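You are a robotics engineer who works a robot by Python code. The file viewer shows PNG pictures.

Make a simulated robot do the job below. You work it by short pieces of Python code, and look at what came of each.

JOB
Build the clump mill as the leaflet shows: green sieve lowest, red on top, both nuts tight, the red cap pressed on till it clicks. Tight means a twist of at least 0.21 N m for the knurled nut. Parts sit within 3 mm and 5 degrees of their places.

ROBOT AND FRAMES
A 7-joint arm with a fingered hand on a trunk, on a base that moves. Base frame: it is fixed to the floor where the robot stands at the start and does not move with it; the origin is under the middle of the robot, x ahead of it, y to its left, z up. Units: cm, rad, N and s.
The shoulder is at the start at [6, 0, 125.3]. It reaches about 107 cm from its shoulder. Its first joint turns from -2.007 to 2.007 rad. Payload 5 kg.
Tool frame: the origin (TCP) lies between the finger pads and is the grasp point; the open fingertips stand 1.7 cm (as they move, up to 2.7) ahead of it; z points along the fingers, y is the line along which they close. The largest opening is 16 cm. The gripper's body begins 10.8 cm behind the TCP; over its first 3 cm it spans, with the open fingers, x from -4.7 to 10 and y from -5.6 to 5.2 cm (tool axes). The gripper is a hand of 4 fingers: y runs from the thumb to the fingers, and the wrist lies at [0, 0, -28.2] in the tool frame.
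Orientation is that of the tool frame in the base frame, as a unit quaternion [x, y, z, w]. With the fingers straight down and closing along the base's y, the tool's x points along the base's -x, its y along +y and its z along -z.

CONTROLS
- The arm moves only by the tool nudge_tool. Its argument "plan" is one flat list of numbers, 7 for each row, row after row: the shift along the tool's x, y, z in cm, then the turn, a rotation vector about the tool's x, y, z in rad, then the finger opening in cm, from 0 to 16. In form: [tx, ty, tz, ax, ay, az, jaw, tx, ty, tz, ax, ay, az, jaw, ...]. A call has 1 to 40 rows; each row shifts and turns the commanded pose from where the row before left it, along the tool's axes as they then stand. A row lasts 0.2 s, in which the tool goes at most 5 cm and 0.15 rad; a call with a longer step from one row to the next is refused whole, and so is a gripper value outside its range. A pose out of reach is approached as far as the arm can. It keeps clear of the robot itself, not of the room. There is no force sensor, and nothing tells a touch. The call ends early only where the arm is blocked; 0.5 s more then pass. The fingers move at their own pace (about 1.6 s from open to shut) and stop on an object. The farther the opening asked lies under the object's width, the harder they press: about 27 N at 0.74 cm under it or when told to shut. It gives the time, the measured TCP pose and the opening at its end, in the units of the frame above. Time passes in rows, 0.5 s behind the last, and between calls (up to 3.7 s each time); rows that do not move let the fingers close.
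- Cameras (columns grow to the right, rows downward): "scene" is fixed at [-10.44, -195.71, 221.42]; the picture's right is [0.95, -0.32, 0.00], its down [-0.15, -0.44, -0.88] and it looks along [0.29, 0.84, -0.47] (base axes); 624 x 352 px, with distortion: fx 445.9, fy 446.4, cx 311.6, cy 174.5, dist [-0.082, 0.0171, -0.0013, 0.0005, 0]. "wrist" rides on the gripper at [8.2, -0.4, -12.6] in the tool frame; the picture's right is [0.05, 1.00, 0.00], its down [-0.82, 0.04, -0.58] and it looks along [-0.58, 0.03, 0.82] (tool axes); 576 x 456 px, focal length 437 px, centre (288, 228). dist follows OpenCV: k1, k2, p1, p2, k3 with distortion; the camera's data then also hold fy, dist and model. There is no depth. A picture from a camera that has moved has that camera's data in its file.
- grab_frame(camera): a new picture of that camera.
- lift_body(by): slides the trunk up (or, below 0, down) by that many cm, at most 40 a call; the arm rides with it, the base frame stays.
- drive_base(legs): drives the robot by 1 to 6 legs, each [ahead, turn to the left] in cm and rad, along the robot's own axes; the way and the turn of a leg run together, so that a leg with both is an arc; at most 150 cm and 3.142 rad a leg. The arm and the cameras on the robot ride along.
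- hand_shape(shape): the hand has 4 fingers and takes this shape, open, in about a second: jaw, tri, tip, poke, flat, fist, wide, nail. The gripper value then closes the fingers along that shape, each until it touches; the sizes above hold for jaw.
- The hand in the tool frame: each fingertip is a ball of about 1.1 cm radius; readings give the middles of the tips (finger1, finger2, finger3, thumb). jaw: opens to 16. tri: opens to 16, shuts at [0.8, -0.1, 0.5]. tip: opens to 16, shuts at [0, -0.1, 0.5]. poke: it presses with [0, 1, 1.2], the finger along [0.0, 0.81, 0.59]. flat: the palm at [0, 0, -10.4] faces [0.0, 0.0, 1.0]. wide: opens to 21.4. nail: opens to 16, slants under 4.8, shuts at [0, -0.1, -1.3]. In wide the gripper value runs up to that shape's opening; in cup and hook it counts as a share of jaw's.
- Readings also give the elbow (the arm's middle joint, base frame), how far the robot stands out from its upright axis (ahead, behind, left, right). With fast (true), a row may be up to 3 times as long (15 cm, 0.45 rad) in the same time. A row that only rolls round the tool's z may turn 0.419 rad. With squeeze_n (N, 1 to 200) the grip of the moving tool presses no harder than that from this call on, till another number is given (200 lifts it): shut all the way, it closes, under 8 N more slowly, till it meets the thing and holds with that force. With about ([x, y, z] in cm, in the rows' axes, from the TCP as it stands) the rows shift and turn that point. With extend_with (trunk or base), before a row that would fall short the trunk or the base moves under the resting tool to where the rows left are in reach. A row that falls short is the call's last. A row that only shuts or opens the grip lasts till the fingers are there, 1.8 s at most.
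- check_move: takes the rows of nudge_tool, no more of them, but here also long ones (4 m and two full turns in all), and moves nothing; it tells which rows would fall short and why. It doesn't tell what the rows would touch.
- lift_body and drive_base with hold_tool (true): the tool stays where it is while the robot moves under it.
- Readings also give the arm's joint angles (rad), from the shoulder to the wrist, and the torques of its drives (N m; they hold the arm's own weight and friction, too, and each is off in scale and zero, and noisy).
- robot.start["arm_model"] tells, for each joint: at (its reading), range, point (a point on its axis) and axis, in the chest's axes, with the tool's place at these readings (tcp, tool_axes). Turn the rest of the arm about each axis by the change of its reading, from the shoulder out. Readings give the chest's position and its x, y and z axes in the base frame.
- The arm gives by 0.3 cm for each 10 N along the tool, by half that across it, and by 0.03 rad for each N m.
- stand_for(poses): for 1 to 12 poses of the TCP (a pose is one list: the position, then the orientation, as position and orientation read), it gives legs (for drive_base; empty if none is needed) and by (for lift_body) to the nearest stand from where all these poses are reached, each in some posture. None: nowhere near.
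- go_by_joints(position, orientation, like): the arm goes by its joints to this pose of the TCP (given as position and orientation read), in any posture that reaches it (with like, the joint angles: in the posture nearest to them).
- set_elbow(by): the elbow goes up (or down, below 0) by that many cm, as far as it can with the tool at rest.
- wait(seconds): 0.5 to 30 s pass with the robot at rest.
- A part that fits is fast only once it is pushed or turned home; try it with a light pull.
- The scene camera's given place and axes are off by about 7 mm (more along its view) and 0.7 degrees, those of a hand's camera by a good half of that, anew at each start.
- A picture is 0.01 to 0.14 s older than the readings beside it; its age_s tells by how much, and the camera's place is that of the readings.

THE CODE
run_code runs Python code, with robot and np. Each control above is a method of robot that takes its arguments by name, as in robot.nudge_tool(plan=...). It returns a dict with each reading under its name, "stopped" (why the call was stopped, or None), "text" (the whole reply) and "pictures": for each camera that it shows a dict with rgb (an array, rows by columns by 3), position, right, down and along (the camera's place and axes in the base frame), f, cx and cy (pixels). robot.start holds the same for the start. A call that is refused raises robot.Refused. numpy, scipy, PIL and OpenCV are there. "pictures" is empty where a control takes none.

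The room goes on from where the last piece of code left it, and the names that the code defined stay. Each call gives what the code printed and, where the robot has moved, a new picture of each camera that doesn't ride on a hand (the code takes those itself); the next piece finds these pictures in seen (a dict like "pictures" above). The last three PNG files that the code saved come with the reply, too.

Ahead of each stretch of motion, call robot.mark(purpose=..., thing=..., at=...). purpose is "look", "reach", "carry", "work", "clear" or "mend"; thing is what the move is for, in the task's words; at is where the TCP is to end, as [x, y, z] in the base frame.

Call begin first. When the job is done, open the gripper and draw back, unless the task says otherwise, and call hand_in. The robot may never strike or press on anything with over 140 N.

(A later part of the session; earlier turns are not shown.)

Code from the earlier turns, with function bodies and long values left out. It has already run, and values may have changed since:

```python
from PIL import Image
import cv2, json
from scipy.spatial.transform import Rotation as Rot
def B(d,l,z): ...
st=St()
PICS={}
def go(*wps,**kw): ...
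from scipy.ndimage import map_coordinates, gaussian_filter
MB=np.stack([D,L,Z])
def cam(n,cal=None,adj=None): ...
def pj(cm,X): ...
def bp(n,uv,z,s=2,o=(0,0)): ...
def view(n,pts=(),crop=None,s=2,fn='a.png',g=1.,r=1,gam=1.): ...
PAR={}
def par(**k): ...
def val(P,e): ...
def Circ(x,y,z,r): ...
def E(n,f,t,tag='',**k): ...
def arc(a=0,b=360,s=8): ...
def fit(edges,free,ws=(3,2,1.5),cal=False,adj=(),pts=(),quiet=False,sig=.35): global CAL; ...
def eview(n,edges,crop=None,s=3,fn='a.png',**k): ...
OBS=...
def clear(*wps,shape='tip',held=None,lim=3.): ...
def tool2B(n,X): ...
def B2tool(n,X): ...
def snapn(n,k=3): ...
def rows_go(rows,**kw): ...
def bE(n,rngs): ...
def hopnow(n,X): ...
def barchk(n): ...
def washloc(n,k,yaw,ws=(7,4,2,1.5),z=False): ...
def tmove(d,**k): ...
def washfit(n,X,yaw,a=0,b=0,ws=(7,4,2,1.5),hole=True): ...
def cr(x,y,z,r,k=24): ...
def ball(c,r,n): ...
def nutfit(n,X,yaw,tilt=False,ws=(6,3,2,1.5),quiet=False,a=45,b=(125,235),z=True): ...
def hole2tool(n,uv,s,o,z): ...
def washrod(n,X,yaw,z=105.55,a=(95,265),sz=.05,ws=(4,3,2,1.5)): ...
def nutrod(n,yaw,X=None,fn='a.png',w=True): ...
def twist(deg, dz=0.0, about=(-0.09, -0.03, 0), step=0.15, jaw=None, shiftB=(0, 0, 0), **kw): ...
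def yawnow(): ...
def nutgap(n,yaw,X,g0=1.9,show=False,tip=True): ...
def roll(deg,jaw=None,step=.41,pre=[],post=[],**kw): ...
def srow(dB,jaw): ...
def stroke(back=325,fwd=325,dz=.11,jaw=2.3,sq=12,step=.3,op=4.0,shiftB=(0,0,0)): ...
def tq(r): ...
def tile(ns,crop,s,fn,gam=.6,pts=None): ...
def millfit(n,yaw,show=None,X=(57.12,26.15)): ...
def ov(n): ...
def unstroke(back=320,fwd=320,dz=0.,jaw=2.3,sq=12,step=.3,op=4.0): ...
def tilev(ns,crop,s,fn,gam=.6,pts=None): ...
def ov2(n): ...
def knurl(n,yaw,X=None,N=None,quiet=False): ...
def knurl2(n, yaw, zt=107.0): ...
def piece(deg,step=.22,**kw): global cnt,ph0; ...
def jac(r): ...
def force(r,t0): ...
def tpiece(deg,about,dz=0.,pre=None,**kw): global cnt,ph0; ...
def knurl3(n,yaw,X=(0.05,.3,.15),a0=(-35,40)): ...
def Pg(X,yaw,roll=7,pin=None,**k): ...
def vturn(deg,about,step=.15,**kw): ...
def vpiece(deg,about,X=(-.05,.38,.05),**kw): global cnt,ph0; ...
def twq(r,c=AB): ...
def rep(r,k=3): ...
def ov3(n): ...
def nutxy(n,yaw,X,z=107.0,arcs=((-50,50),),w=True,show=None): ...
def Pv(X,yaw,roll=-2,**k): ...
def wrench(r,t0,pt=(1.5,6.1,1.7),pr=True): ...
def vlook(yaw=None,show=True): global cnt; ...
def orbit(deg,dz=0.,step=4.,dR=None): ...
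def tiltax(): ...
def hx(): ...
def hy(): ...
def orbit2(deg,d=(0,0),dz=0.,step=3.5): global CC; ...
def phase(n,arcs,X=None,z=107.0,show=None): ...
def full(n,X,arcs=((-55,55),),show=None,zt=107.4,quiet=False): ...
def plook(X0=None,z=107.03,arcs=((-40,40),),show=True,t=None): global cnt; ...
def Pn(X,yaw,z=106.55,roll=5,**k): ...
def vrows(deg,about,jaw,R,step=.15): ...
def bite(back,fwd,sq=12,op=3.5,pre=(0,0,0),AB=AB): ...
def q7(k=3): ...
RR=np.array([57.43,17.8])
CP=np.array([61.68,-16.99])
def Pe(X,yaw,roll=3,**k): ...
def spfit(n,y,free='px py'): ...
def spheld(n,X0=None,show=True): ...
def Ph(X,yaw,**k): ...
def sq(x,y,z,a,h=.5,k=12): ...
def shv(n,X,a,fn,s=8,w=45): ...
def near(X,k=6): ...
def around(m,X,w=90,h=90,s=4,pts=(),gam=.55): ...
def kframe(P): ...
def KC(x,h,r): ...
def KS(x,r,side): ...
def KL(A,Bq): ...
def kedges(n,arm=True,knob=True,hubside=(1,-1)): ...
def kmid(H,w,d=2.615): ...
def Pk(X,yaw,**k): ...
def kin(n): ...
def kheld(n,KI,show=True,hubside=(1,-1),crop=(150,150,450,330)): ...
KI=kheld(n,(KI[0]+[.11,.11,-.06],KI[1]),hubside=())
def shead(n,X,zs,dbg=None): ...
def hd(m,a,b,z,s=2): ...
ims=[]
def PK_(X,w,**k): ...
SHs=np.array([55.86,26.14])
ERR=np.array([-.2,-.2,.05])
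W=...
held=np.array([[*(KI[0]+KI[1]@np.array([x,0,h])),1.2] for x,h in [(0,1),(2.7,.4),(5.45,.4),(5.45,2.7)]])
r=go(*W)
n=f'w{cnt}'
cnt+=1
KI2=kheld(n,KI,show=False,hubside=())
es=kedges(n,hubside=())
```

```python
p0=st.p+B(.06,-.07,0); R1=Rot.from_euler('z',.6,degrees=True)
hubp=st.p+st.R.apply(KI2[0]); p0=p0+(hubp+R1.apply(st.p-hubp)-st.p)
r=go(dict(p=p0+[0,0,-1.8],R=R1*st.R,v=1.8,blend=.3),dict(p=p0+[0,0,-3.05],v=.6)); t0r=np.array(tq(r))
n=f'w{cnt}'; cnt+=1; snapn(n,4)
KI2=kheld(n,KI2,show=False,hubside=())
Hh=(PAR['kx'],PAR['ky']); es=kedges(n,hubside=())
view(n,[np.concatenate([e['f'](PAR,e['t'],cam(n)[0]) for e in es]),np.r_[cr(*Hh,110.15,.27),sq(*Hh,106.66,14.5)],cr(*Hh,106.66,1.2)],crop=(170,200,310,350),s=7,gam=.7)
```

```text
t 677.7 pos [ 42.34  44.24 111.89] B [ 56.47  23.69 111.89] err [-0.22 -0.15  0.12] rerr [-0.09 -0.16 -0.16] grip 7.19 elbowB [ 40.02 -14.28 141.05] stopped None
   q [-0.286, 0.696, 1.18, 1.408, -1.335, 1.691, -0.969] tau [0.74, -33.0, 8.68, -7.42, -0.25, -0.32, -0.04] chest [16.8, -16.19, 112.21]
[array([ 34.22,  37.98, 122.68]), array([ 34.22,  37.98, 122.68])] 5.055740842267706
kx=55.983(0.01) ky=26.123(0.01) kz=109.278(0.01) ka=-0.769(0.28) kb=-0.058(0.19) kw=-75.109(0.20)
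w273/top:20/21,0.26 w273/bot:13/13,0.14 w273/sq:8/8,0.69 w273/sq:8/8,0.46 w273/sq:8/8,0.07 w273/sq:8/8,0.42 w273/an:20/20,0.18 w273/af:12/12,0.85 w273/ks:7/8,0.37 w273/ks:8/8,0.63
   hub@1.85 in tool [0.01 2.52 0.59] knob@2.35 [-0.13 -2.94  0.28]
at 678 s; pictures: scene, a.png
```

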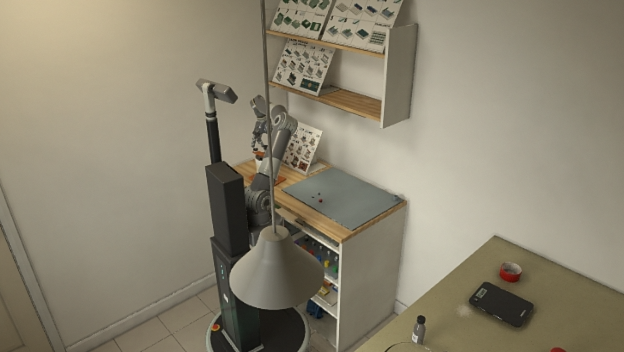

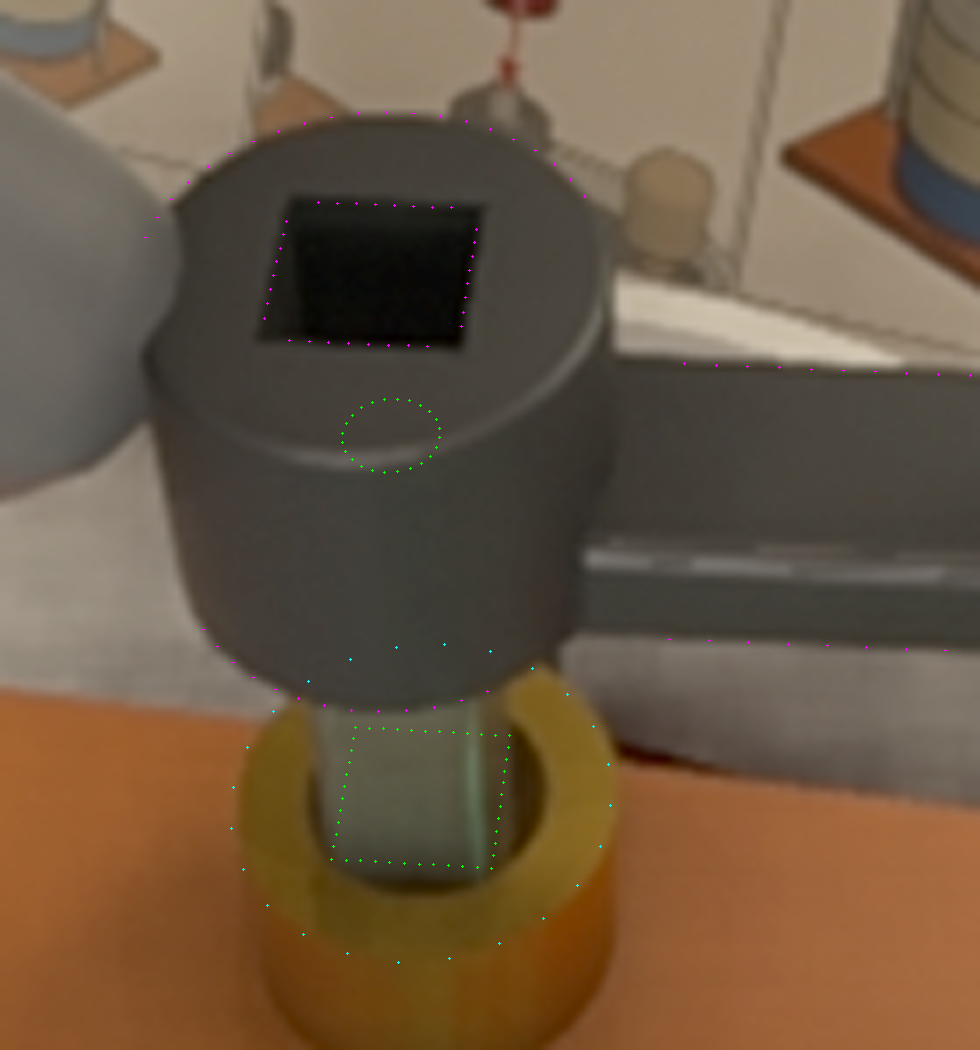

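```python
r=go(dict(p=st.p+B(-.04,.02,-1.2),v=.3)); print(force(r,t0r)); print(r['fingertips'])
n=f'w{cnt}'; cnt+=1; snapn(n,4)
KI3=kheld(n,KI2,show=False,hubside=())
Hh=(PAR['kx'],PAR['ky']); es=kedges(n,hubside=())
view(n,[np.concatenate([e['f'](PAR,e['t'],cam(n)[0]) for e in es]),np.r_[cr(*Hh,110.15,.27)],cr(*Hh,106.66,1.2)],crop=(170,180,430,350),s=4,gam=.6)
```

```text
t 679.1 pos [ 42.24  44.25 110.6 ] B [ 56.38  23.74 110.6 ] err [-0.27 -0.14  0.03] rerr [ 0.06 -0.23 -0.15] grip 7.13 elbowB [ 40.3  -14.14 140.64] stopped None
   q [-0.281, 0.705, 1.178, 1.433, -1.335, 1.663, -0.944] tau [0.33, -31.91, 8.59, -7.56, -0.3, -0.42, 0.05] chest [16.82, -16.19, 112.21]
(array([ 0.36,  0.65, -0.98]), np.float64(-0.09157758229625387))
[[2.98, 9.85, 0.28], [-0.02, 4.3, 0.58], [-2.98, 10.66, -0.06], [-0.06, -4.61, 0.37]]
[array([ 34.2 ,  37.89, 121.4 ]), array([ 34.2 ,  37.89, 121.4 ])] 3.7609090724496426
kx=55.825(0.01) ky=26.010(0.01) kz=108.090(0.01) ka=-1.380(0.33) kb=0.463(0.24) kw=-74.223(0.24)
w274/top:17/21,0.32 w274/bot:12/13,0.32 w274/sq:8/8,0.76 w274/sq:8/8,0.20 w274/sq:8/8,0.43 w274/sq:8/8,0.50 w274/an:20/20,0.25 w274/af:12/12,0.70 w274/ks:8/8,0.38 w274/ks:0/8,0.00
   hub@1.85 in tool [0.08 2.45 0.49] knob@2.35 [-0.15 -3.01  0.15]
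at 679 s; pictures: scene, a.png
```

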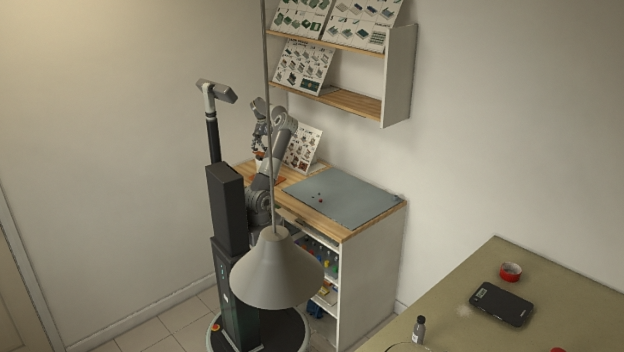

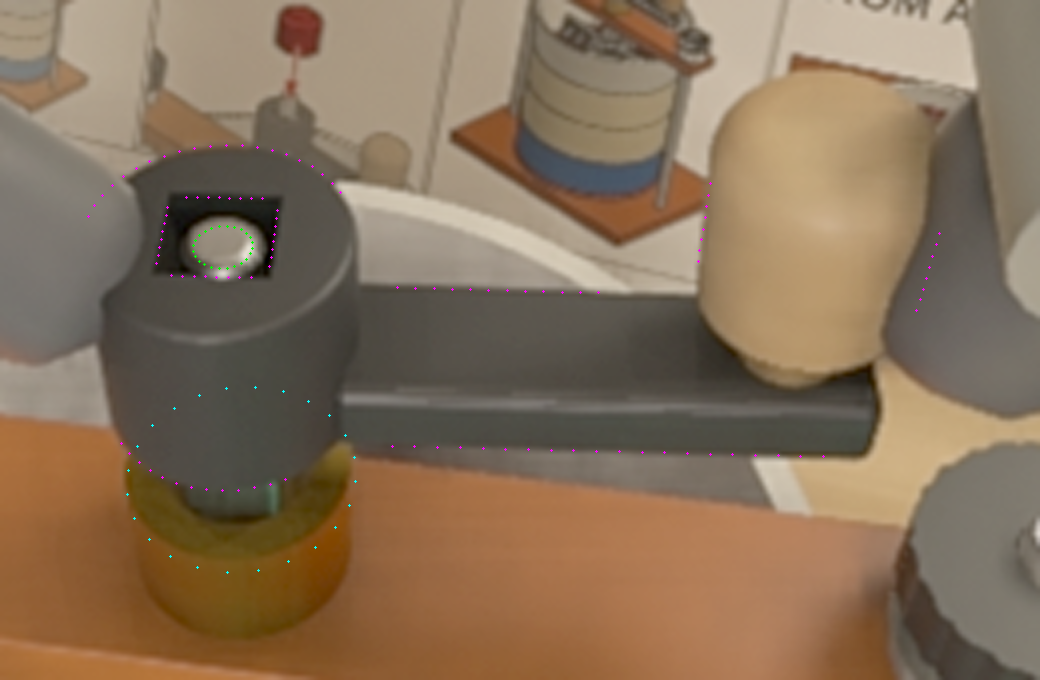

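```python
hubp=st.p+st.R.apply(KI3[0])
def kturn(deg,dz,**k):
    Rz=Rot.from_euler('z',deg,degrees=True); return dict(p=hubp+Rz.apply(st.p-hubp)+[0,0,dz],R=Rz*st.R,**k)
r=go(kturn(0,-.7,n=2,blend=0),kturn(-2.5,-1.1,n=1,blend=0),kturn(-5.,-1.38,n=1,blend=0)); print(force(r,t0r)); print(r['fingertips'])
n=f'w{cnt}'; cnt+=1; snapn(n,4)
KI4=kheld(n,KI3,show=False,hubside=())
Hh=(PAR['kx'],PAR['ky']); es=kedges(n,hubside=())
view(n,[np.concatenate([e['f'](PAR,e['t'],cam(n)[0]) for e in es]),np.r_[cr(*Hh,110.15,.27)],cr(*Hh,105.25,1.2)],crop=(170,160,500,350),s=4,gam=.6)
```

```text
t 680.6 pos [ 41.86  44.18 109.25] B [ 56.    23.82 109.25] err [-0.48 -0.09  0.06] rerr [ 0.25 -0.13 -0.22] grip 7.0 elbowB [ 40.64 -13.82 140.25] stopped None
   q [-0.288, 0.723, 1.178, 1.449, -1.351, 1.656, -0.829] tau [3.65, -31.64, 5.55, -7.23, -1.3, 0.31, 0.0] chest [16.76, -16.18, 112.21]
(array([ 3.06, -5.08, -1.84]), np.float64(-0.04068615900269836))
[[3.03, 9.61, 0.42], [0.02, 3.74, 0.42], [-2.98, 10.66, -0.06], [-0.08, -3.87, 0.3]]
[array([ 33.3 ,  38.68, 120.25]), array([ 33.3 ,  38.68, 120.25])] 5.148985745614035
kx=55.781(0.03) ky=26.450(0.03) kz=106.786(0.03) ka=3.815(0.82) kb=-0.378(0.49) kw=-80.495(0.63)
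w275/top:11/21,0.69 w275/bot:3/13,0.23 w275/sq:5/8,0.34 w275/sq:7/8,0.48 w275/sq:1/8,0.11 w275/sq:4/8,0.30 w275/an:3/20,0.16 w275/af:2/12,0.29 w275/ks:2/8,0.36 w275/ks:0/8,0.00
   hub@1.85 in tool [0.01 2.51 0.57] knob@2.35 [-0.03 -2.97  0.64]
at 681 s; pictures: scene, a.png
```

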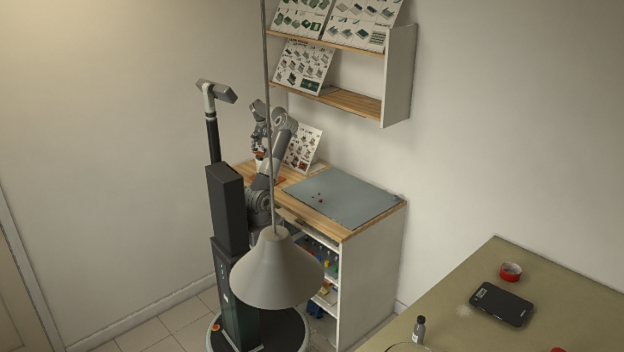

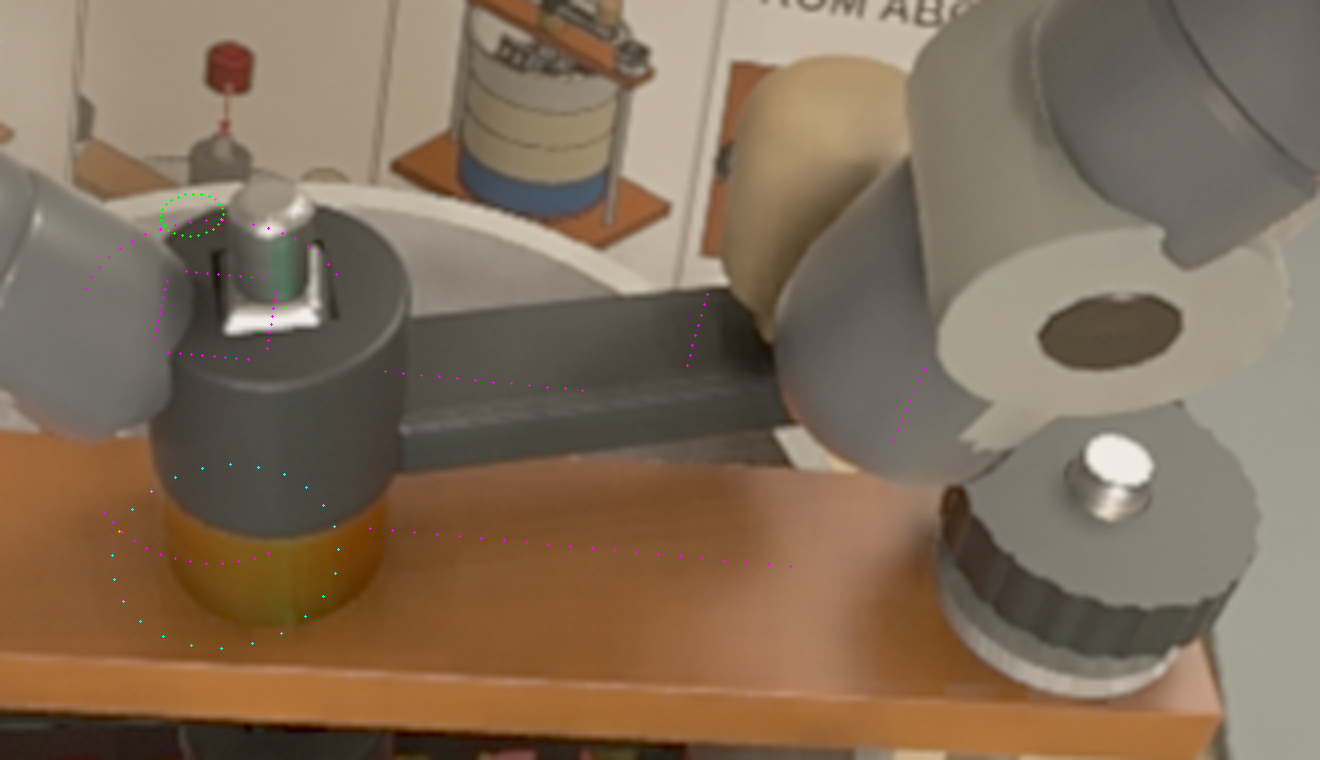

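```python
robot.mark(purpose='clear',thing='crank',at=list(st.p+[0,0,1]))
r=rows_go([srow((0,0,.1),8.4),srow((0,0,.8),9.6),srow((0,0,0),9.6)]); print(r['fingertips'])
n=f'w{cnt}'; cnt+=1; snapn(n,4)
def kfree(n,w0,X=None,show=True,crop=(150,150,520,400),knob=True,hubside=(1,)):
    X=SHs if X is None else X
    par(kx=(X[0],.5),ky=(X[1],.5),kz=(106.66,.2),ka=(0,3),kb=(0,3),kw=(w0,8))
    es=[e for e in kedges(n,hubside=hubside,knob=knob) if e['tag']!='sq']; C=cam(n)[0]; y=np.degrees(np.arctan2(X[1]-C[1],X[0]-C[0]))
    es[0]['t']=np.r_[arc(y-75,y-35,5),arc(y+35,y+75,5)]
    fit(es,'kx ky kw',ws=(9,6,4),quiet=True); fit(es,'kx ky kz kw',ws=(3,2,1.5))
    if show: eview(n,es,crop=crop,s=3,gam=.6)
    return es
es=kfree(n,-67)
```

```text
t 681.7 pos [ 42.1   44.08 110.07] B [ 56.19  23.64 110.07] err [-0.24 -0.19 -0.02] rerr [ 0.17 -0.16 -0.45] grip 9.63 elbowB [ 40.15 -13.99 140.91] stopped None
   q [-0.293, 0.714, 1.173, 1.433, -1.349, 1.676, -0.848] tau [-0.1, -31.77, 8.57, -7.64, -0.32, -0.36, 0.02] chest [16.82, -16.21, 112.21]
[[3.04, 12.43, -1.52], [-0.06, 5.94, 0.66], [-2.94, 12.3, -1.34], [-0.02, -6.01, 0.44]]
[array([ 33.49,  38.58, 120.93]), array([ 33.49,  38.58, 120.93])] 1.026179997157245
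kx=56.069(0.01) ky=25.917(0.00) kz=106.883(0.01) kw=-73.629(0.10)
w276/top:18/18,0.36 w276/bot:13/13,1.13 w276/hs:8/8,0.46 w276/an:20/20,0.23 w276/af:12/12,0.59 w276/ks:8/8,0.09 w276/ks:5/8,1.01
at 682 s; pictures: scene, a.png
```

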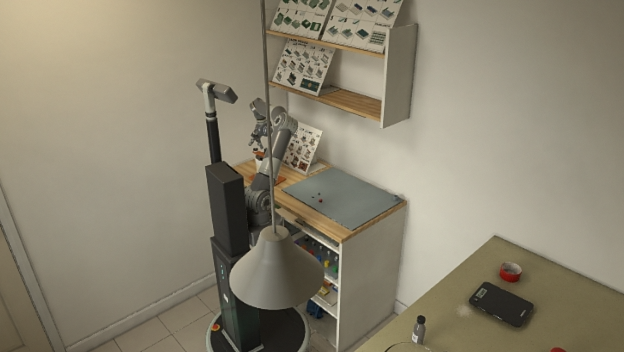

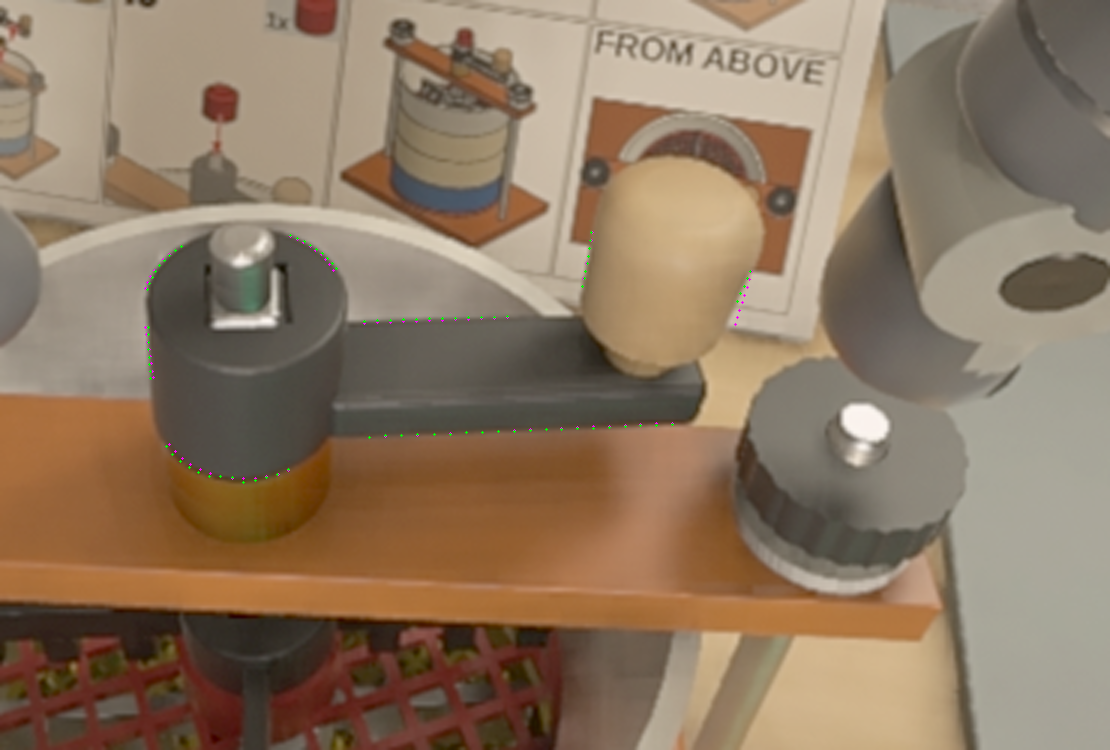

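```python
def ortho(m,X,z,half=(2,2),res=.01,gam=.7):
    gx=np.arange(half[0],-half[0],-res); gy=np.arange(half[1],-half[1],-res); XX,YY=np.meshgrid(gx,gy,indexing='ij'); a=np.radians(10.3)
    P=np.stack([X[0]+XX*np.cos(a)-YY*np.sin(a),X[1]+XX*np.sin(a)+YY*np.cos(a),z+0*XX],-1).reshape(-1,3); u=pj(cam(m),P); I=PICS[m]['img'].astype(np.float32)
    J=np.stack([map_coordinates(I[...,c],[u[:,1],u[:,0]],order=3) for c in range(3)],1).reshape(len(gx),len(gy),3); return (255*(np.clip(J,0,255)/255)**gam).astype(np.uint8)
ims=[ortho(m,SHs,108.7,(1.5,1.5),.007) for m in ['w272','w275','w276']]
Image.fromarray(np.concatenate(ims,1)).save('a.png')
ims=[ortho(m,SHs,101.3,(7,7),.03,.5) for m in ['w272','w275','w276']]
Image.fromarray(np.concatenate(ims,1)).save('b.png')
def barhead(n,rng=(-6,6),z=105.25):
    par(bx=(SHs[0],.5),by=(SHs[1],.5),bw=(10.3,3),bh=(1.46,.05))
    def BL(s,z):
        def f(P,t,C): a=np.radians(P['bw']); return np.stack([P['bx']+s*P['bh']*np.cos(a)-t*np.sin(a),P['by']+s*P['bh']*np.sin(a)+t*np.cos(a),z+0*t],1)
        return f
    es=[E(n,BL(-1,z),np.linspace(*rng,30),'near',thr=1.2),E(n,BL(1,z),np.r_[np.linspace(2.5,6,10),np.linspace(-7,-4,10)],'far')]
    fit(es,'bx bw',ws=(5,3,2))
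for m in ['w272','w276']: barhead(m)
kfree('w275',-68,show=False,knob=False,hubside=());kfree('w276',-73,show=False,knob=False);
```

```text
bx=55.869(0.00) bw=9.627(0.05)
w272/near:30/30,0.28 w272/far:20/20,0.21
bx=55.833(0.00) bw=9.648(0.05)
w276/near:30/30,0.29 w276/far:15/20,0.53
kx=55.608(0.04) ky=26.672(0.01) kz=107.118(0.05) kw=-67.795(0.14)
w275/top:7/18,0.69 w275/bot:3/13,0.52 w275/an:18/20,0.13 w275/af:10/12,0.14
kx=55.925(0.02) ky=25.851(0.01) kz=107.047(0.02) kw=-73.235(0.11)
w276/top:18/18,0.21 w276/bot:13/13,0.65 w276/hs:8/8,0.47 w276/an:20/20,0.33 w276/af:12/12,0.52
at 682 s; pictures: a.png, b.png
```

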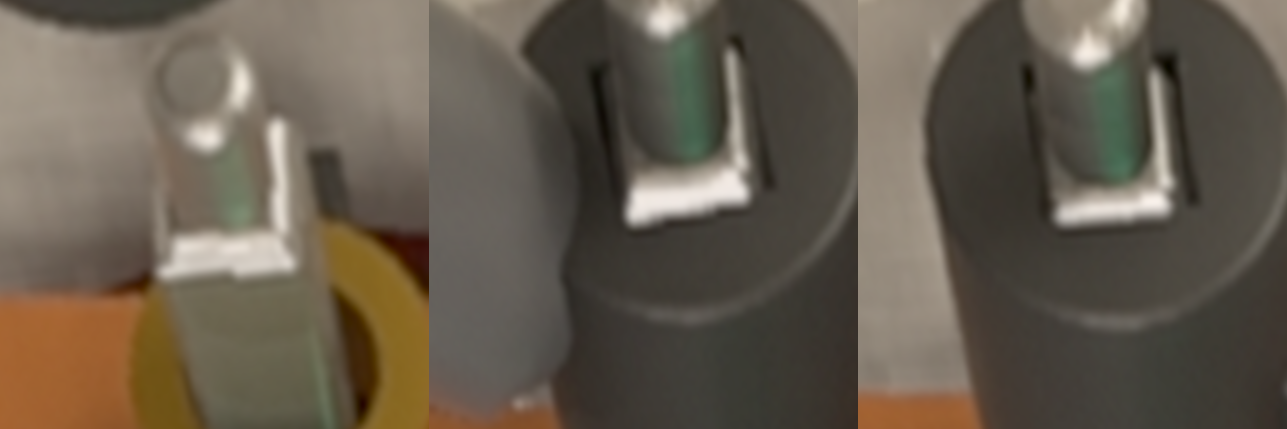

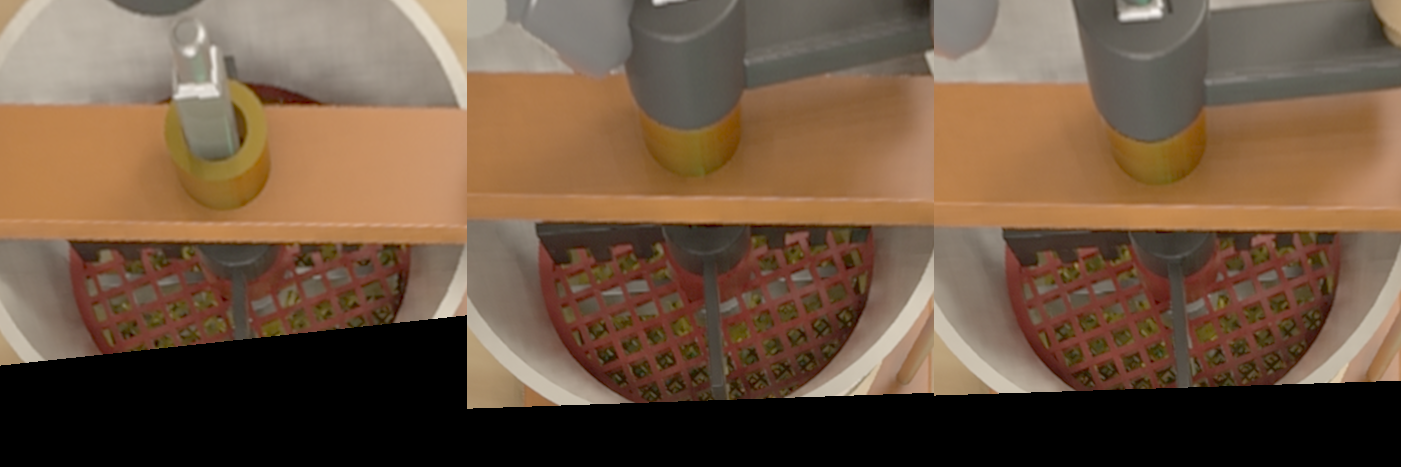

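```python
robot.mark(purpose='work',thing='crank',at=list(st.p+B(1.9,3.6,0)))
th=tool2B('w276',np.array(st.r['fingertips'])[3]); print(th)
p00=st.p.copy()
def TH(x,y,**k): return dict(p=p00+B(x-th[0],y-th[1],0),**k)
r=go(TH(60.0,18.7,v=3,blend=.4),TH(60.5,21.6,v=3,blend=.3),TH(59.75,21.5,v=.8)); t0r=np.array(tq(r))
def klook(w0,show=True):
    global cnt
    n=f'w{cnt}'; cnt+=1; snapn(n,3); kfree(n,w0,show=False,knob=False); X=np.array([PAR['kx'],PAR['ky']])
    par(bx=(SHs[0],.5)); barhead(n); print('   crank-bar',round(PAR['kw']+90-PAR['bw'],1),'F',force(st.r,t0r)[0].round(1))
    if show: view(n,gam=.65)
    return n
n=klook(-73.5)
```

```text
[ 57.25  17.72 109.86]
t 682.7 pos [ 43.03  48.52 110.08] B [ 58.81  27.34 110.08] err [-0.1  -0.21 -0.01] rerr [ 0.07 -0.19 -0.57] grip 9.63 elbowB [ 41.24  -9.65 138.17] stopped None
   q [-0.44, 0.789, 1.072, 1.232, -1.395, 1.745, -0.937] tau [0.04, -37.26, 8.33, -7.29, -0.14, -0.4, 0.0] chest [16.81, -16.23, 112.22]
[array([ 34.38,  43.06, 121.13]), array([ 34.38,  43.06, 121.13])] 10.512642645386615
kx=55.915(0.01) ky=25.968(0.00) kz=107.218(0.02) kw=-76.783(0.07)
w277/top:14/18,0.79 w277/bot:13/13,0.16 w277/hs:8/8,0.80 w277/an:20/20,0.09 w277/af:12/12,0.27
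bx=55.935(0.00) bw=9.548(0.04)
w277/near:30/30,0.16 w277/far:15/20,0.36
   crank-bar 3.7 F [0. 0. 0.]
at 683 s; pictures: scene, a.png
```

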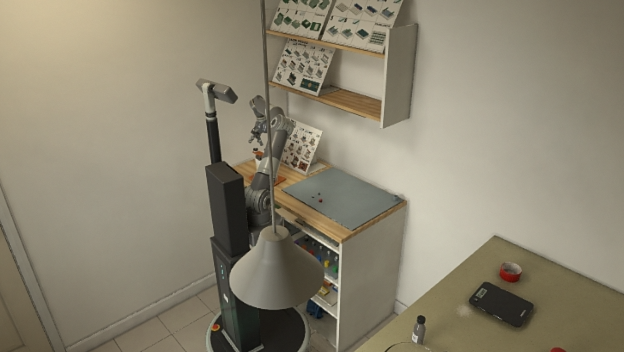

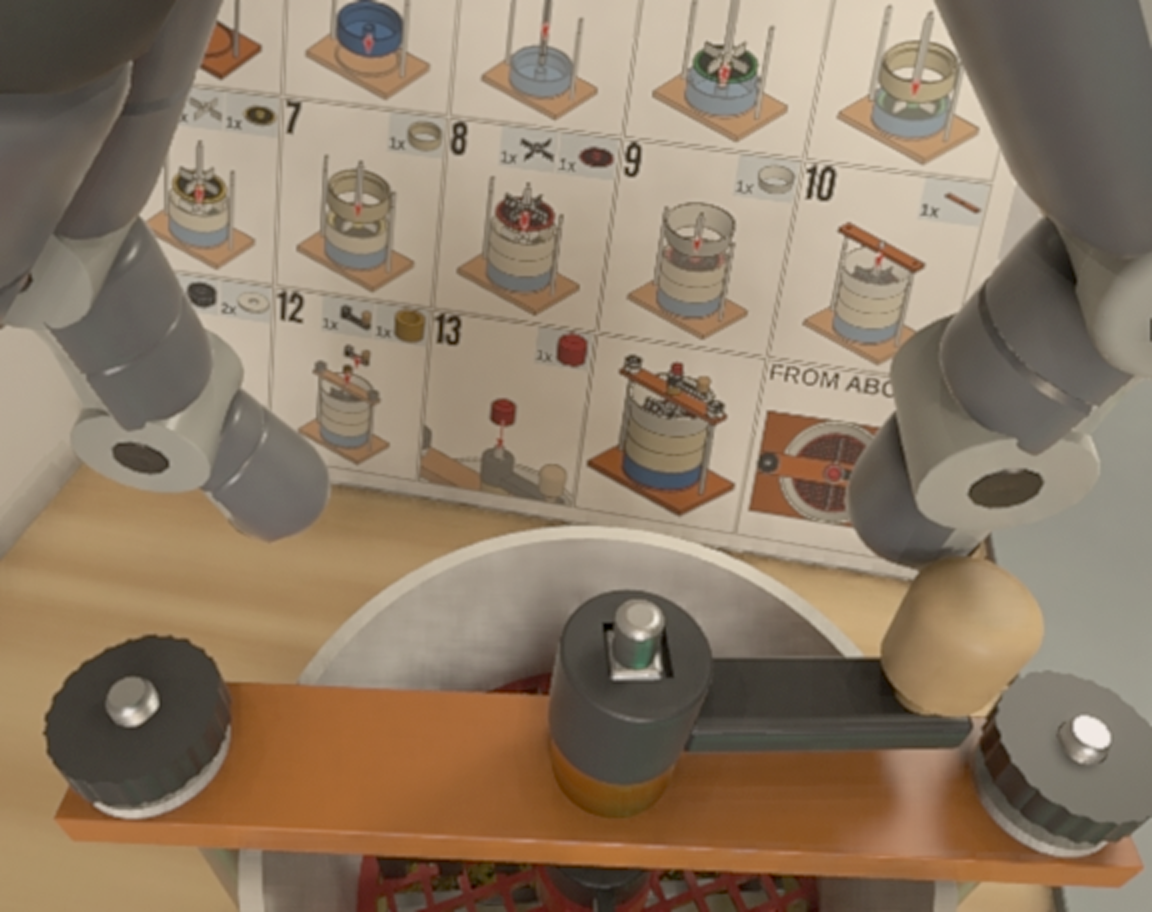

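```python
def BL(s,z):
    def f(P,t,C): a=np.radians(P['bw']); return np.stack([P['bx']+s*P['bh']*np.cos(a)-t*np.sin(a),P['by']+s*P['bh']*np.sin(a)+t*np.cos(a),val(P,z)+0*t],1)
    return f
def allk(n):
    C=cam(n)[0]; y=np.degrees(np.arctan2(SHs[1]-C[1],SHs[0]-C[0])); es=[e for e in kedges(n,hubside=(1,),knob=True) if e['tag']!='sq']
    es[0]['t']=np.r_[arc(y-70,y-35,5),arc(y+35,y+70,5)]
    es+=[E(n,BL(-1,105.25),np.linspace(-7,7,30),'near',thr=1.2),E(n,BL(1,105.25),np.linspace(2.5,6,10),'far'),E(n,Circ('ux','uy',105.25,1.2),arc(y+130,y+230,6),'sp')]
    yr=np.degrees(np.arctan2(RR[1]-C[1],RR[0]-C[0])); es+=[E(n,Circ('rx','ry',107.03,'Rn'),arc(yr+100,yr+260,6),'nut')]
    return es
for m in ['w276','w277']:
    par(kx=(55.88,.3),ky=(26.05,.3),kz=(106.66,.2),ka=(0,3),kb=(0,3),kw=(-74.5,8),bx=(55.87,.3),by=(26.14,.01),bw=(9.6,2),ux=(55.88,.3),uy=(26.05,.3),rx=(57.35,.3),ry=(17.7,.3))
    es=allk(m); fit(es,'kx ky kw bx bw ux uy rx ry',ws=(7,4),quiet=True); fit(es,'kx ky kz kw bx bw ux uy rx ry',ws=(3,2),quiet=True); fit(es,'kx ky kz ka kb kw bx bw ux uy rx ry',ws=(2,1.5))
    eview(m,es,crop=(170,190,520,420) if m=='w276' else (240,240,576,456),s=3,gam=.6,fn='a.png' if m=='w276' else 'b.png')
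```

```text
kx=55.956(0.02) ky=25.981(0.01) kz=106.990(0.02) ka=4.462(0.49) kb=1.141(0.35) kw=-69.920(0.27) bx=55.839(0.00) bw=9.776(0.05) ux=56.059(0.01) uy=25.994(0.01) rx=57.244(0.01) ry=17.684(0.01)
w276/top:16/16,0.13 w276/bot:13/13,0.43 w276/hs:8/8,0.13 w276/an:20/20,0.27 w276/af:12/12,0.81 w276/ks:8/8,0.74 w276/ks:8/8,0.31 w276/near:30/30,0.21 w276/far:10/10,0.46 w276/sp:17/17,0.10 w276/nut:25/27,0.26
kx=56.071(0.02) ky=26.025(0.01) kz=106.895(0.03) ka=1.695(0.33) kb=0.455(0.30) kw=-75.874(0.17) bx=55.936(0.00) bw=9.582(0.04) ux=55.775(0.01) uy=25.412(0.01) rx=57.350(0.00) ry=17.745(0.01)
w277/top:8/16,0.43 w277/bot:13/13,0.15 w277/hs:8/8,0.55 w277/an:20/20,0.12 w277/af:9/12,1.36 w277/ks:8/8,0.28 w277/ks:8/8,0.36 w277/near:30/30,0.12 w277/far:10/10,0.26 w277/sp:11/17,0.58 w277/nut:26/27,0.37
at 683 s; pictures: a.png, b.png
```

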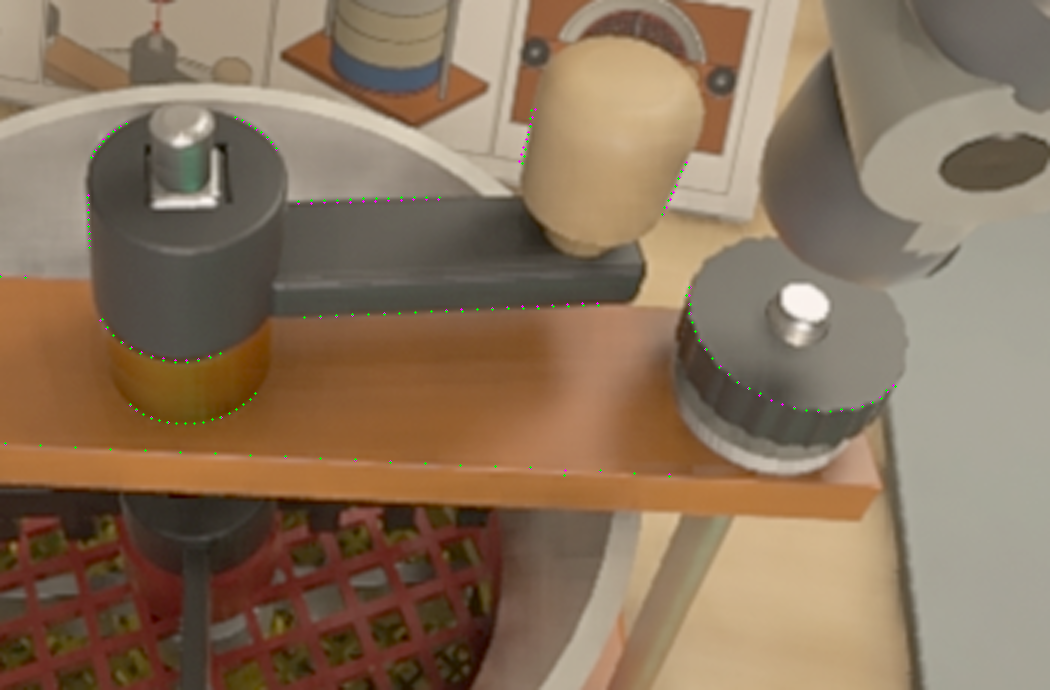

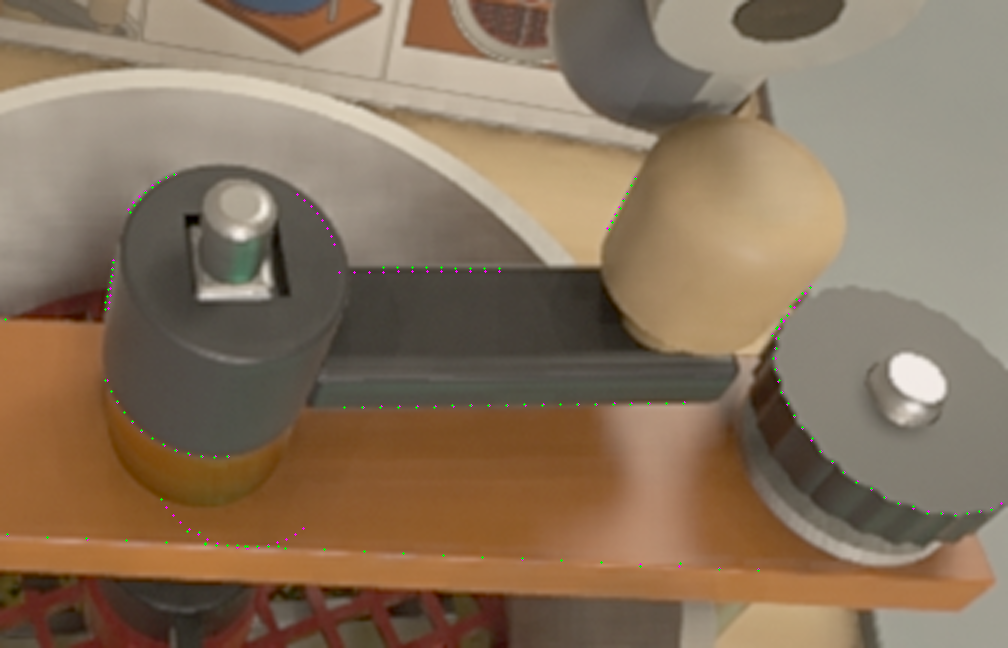

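```python
def stack(n,show=None,fn='a.png',X=(55.95,26.05),cap=False):
    C=cam(n)[0]; y=np.degrees(np.arctan2(SHs[1]-C[1],SHs[0]-C[0]))
    par(ux=(X[0],.5),uy=(X[1],.5),z0=(105.25,.001),z1=(106.7,.5),z2=(108.85,.5),z3=(110.15,.5),rp=(.26,.03))
    es=[E(n,Circ('ux','uy','z0',1.2),arc(y+125,y+235,5),'sp'),E(n,Circ('ux','uy','z1',1.242),arc(y+125,y+235,5),'hb')]
    fit(es,'ux uy',ws=(5,3),quiet=True); fit(es,'ux uy z1',ws=(3,2),quiet=True)
    es+=[E(n,Circ('ux','uy','z2',1.2),np.r_[arc(y-75,y-35,5),arc(y+35,y+75,5)],'ht'),E(n,Circ('ux','uy','z2',1.2),arc(y+130,y+230,5),'htn',key=(.6,.6,.6),thr=1)]
    fit(es[:3],'ux uy z1 z2',ws=(4,2,1.5))
    if show: eview(n,es+[E(n,Circ('ux','uy','z3','rp'),arc(0,360,20))],crop=show,s=7,gam=.6,fn=fn,r=2)
stack('w276',show=(180,210,290,345)); stack('w277',show=(260,280,370,420),fn='b.png')
n='w272'; C=cam(n)[0]; y=np.degrees(np.arctan2(SHs[1]-C[1],SHs[0]-C[0])); par(ux=(55.9,.5),uy=(26.0,.5),z1=(106.7,.5))
es=[E(n,Circ('ux','uy','z0',1.2),arc(y+125,y+235,5),'sp'),E(n,Circ('ux','uy','z1',1.2),np.r_[arc(y-90,y-40,5),arc(y+50,y+90,5)],'st')]; fit(es,'ux uy',ws=(5,3),quiet=True); fit(es,'ux uy z1',ws=(2,1.5))
```

```text
ux=56.065(0.00) uy=25.982(0.00) z1=106.809(0.01) z2=109.000(0.01)
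w276/sp:23/23,0.09 w276/hb:23/23,0.22 w276/ht:9/18,0.45
ux=56.147(0.00) uy=26.003(0.00) z1=106.728(0.01) z2=109.001(0.01)
w277/sp:23/23,0.22 w277/hb:23/23,0.22 w277/ht:9/18,0.45
ux=55.925(0.00) uy=25.935(0.00) z1=106.778(0.02)
w272/sp:23/23,0.23 w272/st:20/20,0.22
at 683 s; pictures: a.png, b.png
```

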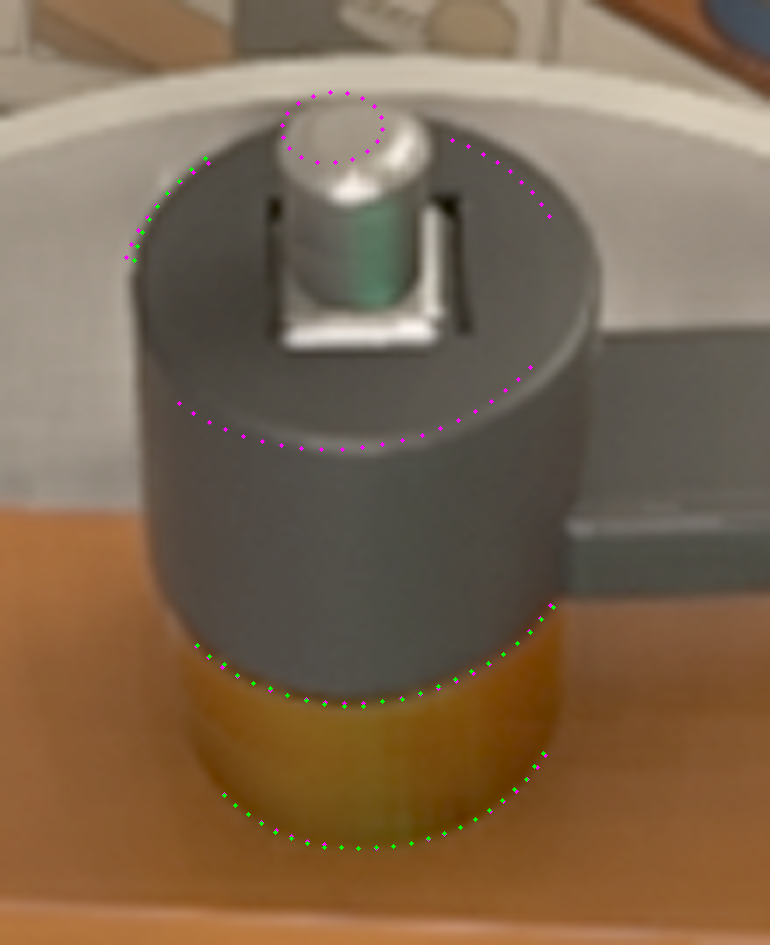

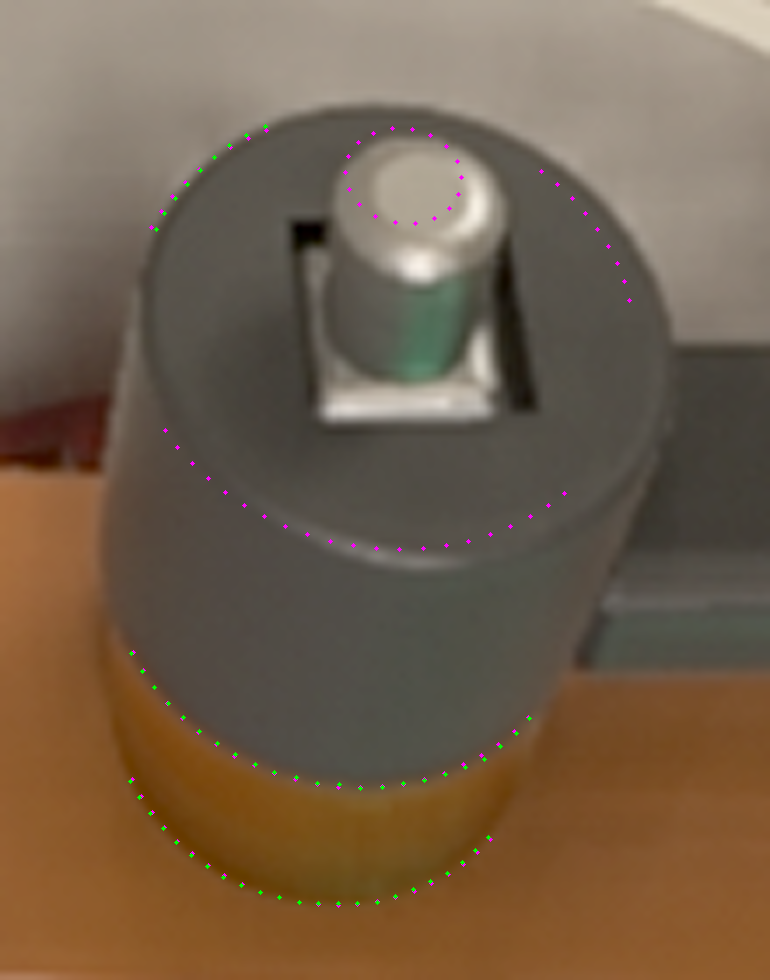

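```python
r=go(dict(p=st.p+B(-.65,-.15,-.1),v=.35)); n=klook(-78)
```

```text
t 683.4 pos [ 42.56  48.11 110.15] B [ 58.21  27.15 110.15] err [-0.03 -0.23  0.16] rerr [ 0.19 -0.27 -0.34] grip 9.63 elbowB [ 41.11  -9.97 138.55] stopped None
   q [-0.429, 0.778, 1.082, 1.262, -1.388, 1.731, -0.915] tau [0.28, -37.1, 8.32, -7.45, -0.21, -0.39, 0.04] chest [16.82, -16.2, 112.21]
[array([ 33.83,  42.55, 120.96]), array([ 33.83,  42.55, 120.96])] 4.668377396036387
kx=55.872(0.01) ky=25.852(0.00) kz=107.272(0.02) kw=-82.786(0.07)
w278/top:11/18,0.58 w278/bot:13/13,0.16 w278/hs:8/8,0.79 w278/an:20/20,0.09 w278/af:12/12,0.24
bx=55.940(0.00) bw=9.603(0.04)
w278/near:30/30,0.08 w278/far:12/20,0.19
   crank-bar -2.4 F [ 0.2 -0.2  0.1]
at 683 s; pictures: scene, a.png
```

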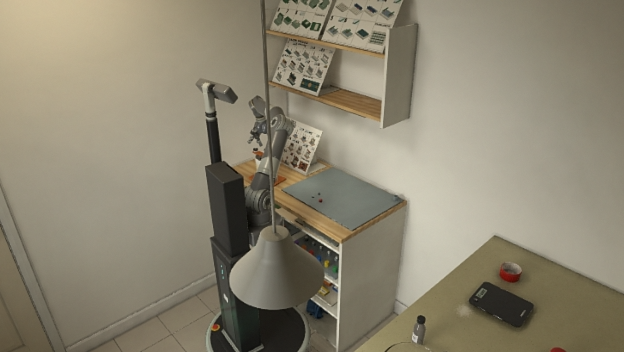

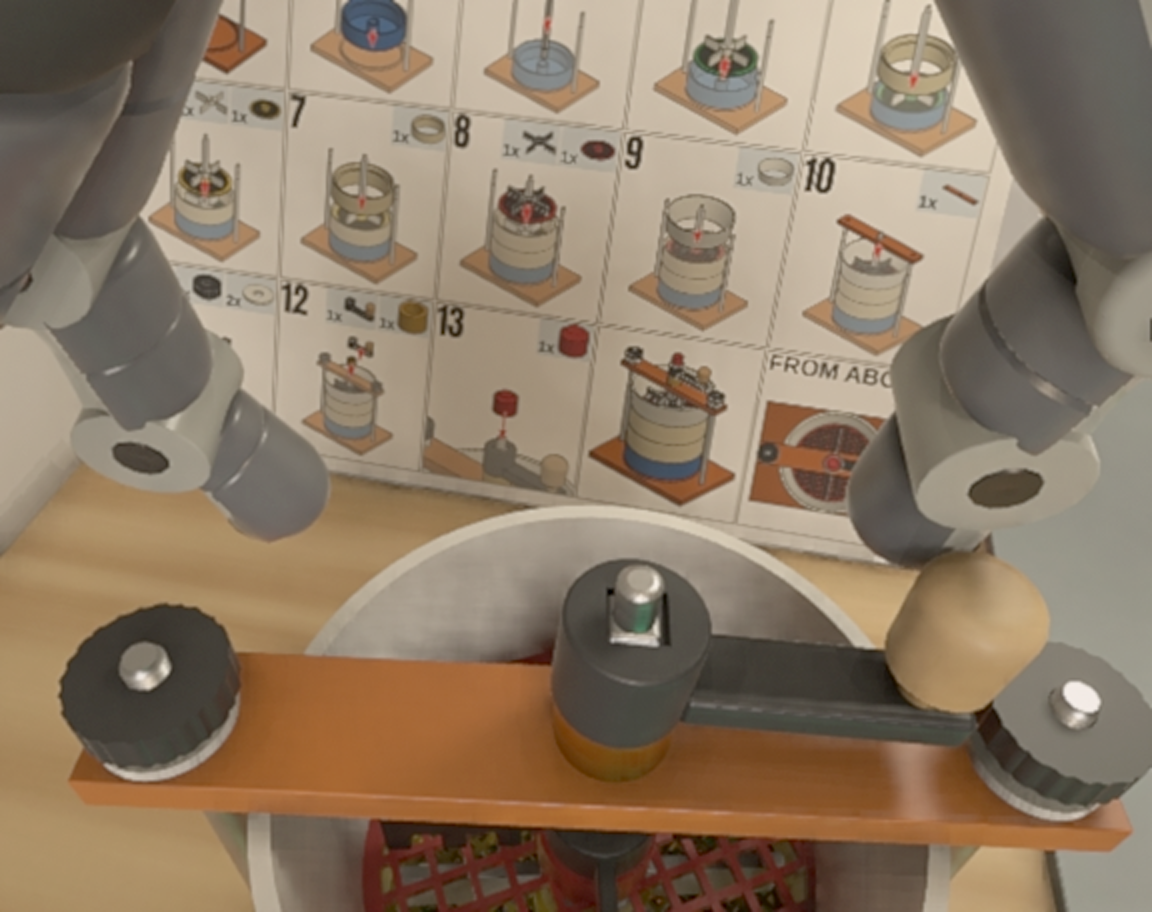

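```python
robot.mark(purpose='reach',thing='red cap',at=list(B(*CP,89.1)))
OBS['knob']=('v',56.8,20.7,110.5,1.05); OBS['hub']=('v',*SHs,108.9,1.25)
ERR=np.array([-.27,-.38,.07])
W=[dict(p=st.p+B(.7,.15,.8),v=1.2,blend=.4),dict(p=st.p+B(1.2,-1,4.8),v=3.,blend=1),Pe([61,8,113.5],-28,2,jaw=6,w=.14),Pe([61.7,-13,101],-72,3,jaw=3.8,w=.14),Pe([*CP,92.6],-80,3,jaw=3.4,v=3)]
clear(*W,shape='nail')
r=go(*W[:2]); n=klook(-81,show=False)
r=go(*W[2:]); print(r['fingertips'])
n=f'w{cnt}'; cnt+=1; snapn(n,4); y=yawnow()
par(cx=(61.68,.5),cy=(-16.99,.5),cR=(1.0,.03),cH=(1.15,.2),pz=(89.05,.1))
def capE(n,y): return [E(n,Circ('cx','cy','pz+cH','cR'),arc(y-85,y+85,6),'top'),E(n,Circ('cx','cy','pz','cR'),arc(y+110,y+250,6),'bot')]
ec=capE(n,y); fit(ec,'cx cy',ws=(6,3),quiet=True); fit(ec,'cx cy cR cH',ws=(2,1.5)); print('in tool',B2tool(n,[PAR['cx'],PAR['cy'],89.05]))
eview(n,ec,crop=(225,215,365,335),s=7,gam=.7,r=2)
```

```text
17 rows, reach 69.5 {'rodL': (1.8, 0), 'cap': (2.3, 16), 'nutL': (1.8, 0), 'knob': (1.0, 0)} every row is in reach

t 684.5 pos [ 43.85  47.81 114.91] B [ 59.28  26.36 114.91] err [-0.24 -0.09  0.12] rerr [ 0.16 -0.16 -0.34] grip 9.63 elbowB [ 39.97 -10.34 139.27] stopped None
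   q [-0.438, 0.744, 1.072, 1.161, -1.398, 1.843, -1.044] tau [-0.49, -36.44, 7.71, -7.71, -0.38, -0.27, 0.02] chest [16.82, -16.18, 112.22]
[array([ 35.24,  42.37, 125.78]), array([ 35.24,  42.37, 125.78])] 7.958075708658219
kx=55.816(0.01) ky=25.938(0.01) kz=107.503(0.03) kw=-81.984(0.09)
w279/top:17/18,0.22 w279/bot:12/13,0.69 w279/hs:8/8,1.01 w279/an:20/20,0.33 w279/af:12/12,0.09
bx=55.886(0.01) bw=8.725(0.09)
w279/near:0/30,0.00 w279/far:13/20,0.55
   crank-bar -0.7 F [ 0.3 -0.6 -0.1]
t 687.9 pos [63.4   9.29 92.49] B [ 61.85 -16.76  92.49] err [-0.38 -0.21 -0.05] rerr [ 0.27 -0.22 -0.22] grip 3.34 elbowB [ 33.84 -35.79 143.35] stopped None
   q [0.654, 0.586, 1.065, 2.079, -0.974, 0.963, 0.293] tau [0.57, -24.21, 6.57, -6.14, 0.08, -0.42, -0.02] chest [16.79, -16.22, 112.25]
[[3.01, 12.02, -0.86], [-0.05, 2.67, -1.12], [-3.05, 11.83, -0.9], [0.0, -2.98, -1.44]]
[array([ 58.09,  15.59, 105.1 ]), array([ 58.09,  15.59, 105.1 ])] 2.692311109080572
cx=61.708(0.01) cy=-16.901(0.01) cR=0.999(0.01) cH=1.129(0.03)
w280/top:29/29,0.18 w280/bot:24/24,0.10
in tool [-0.13 -0.51  3.45]
at 688 s; pictures: scene, a.png
```

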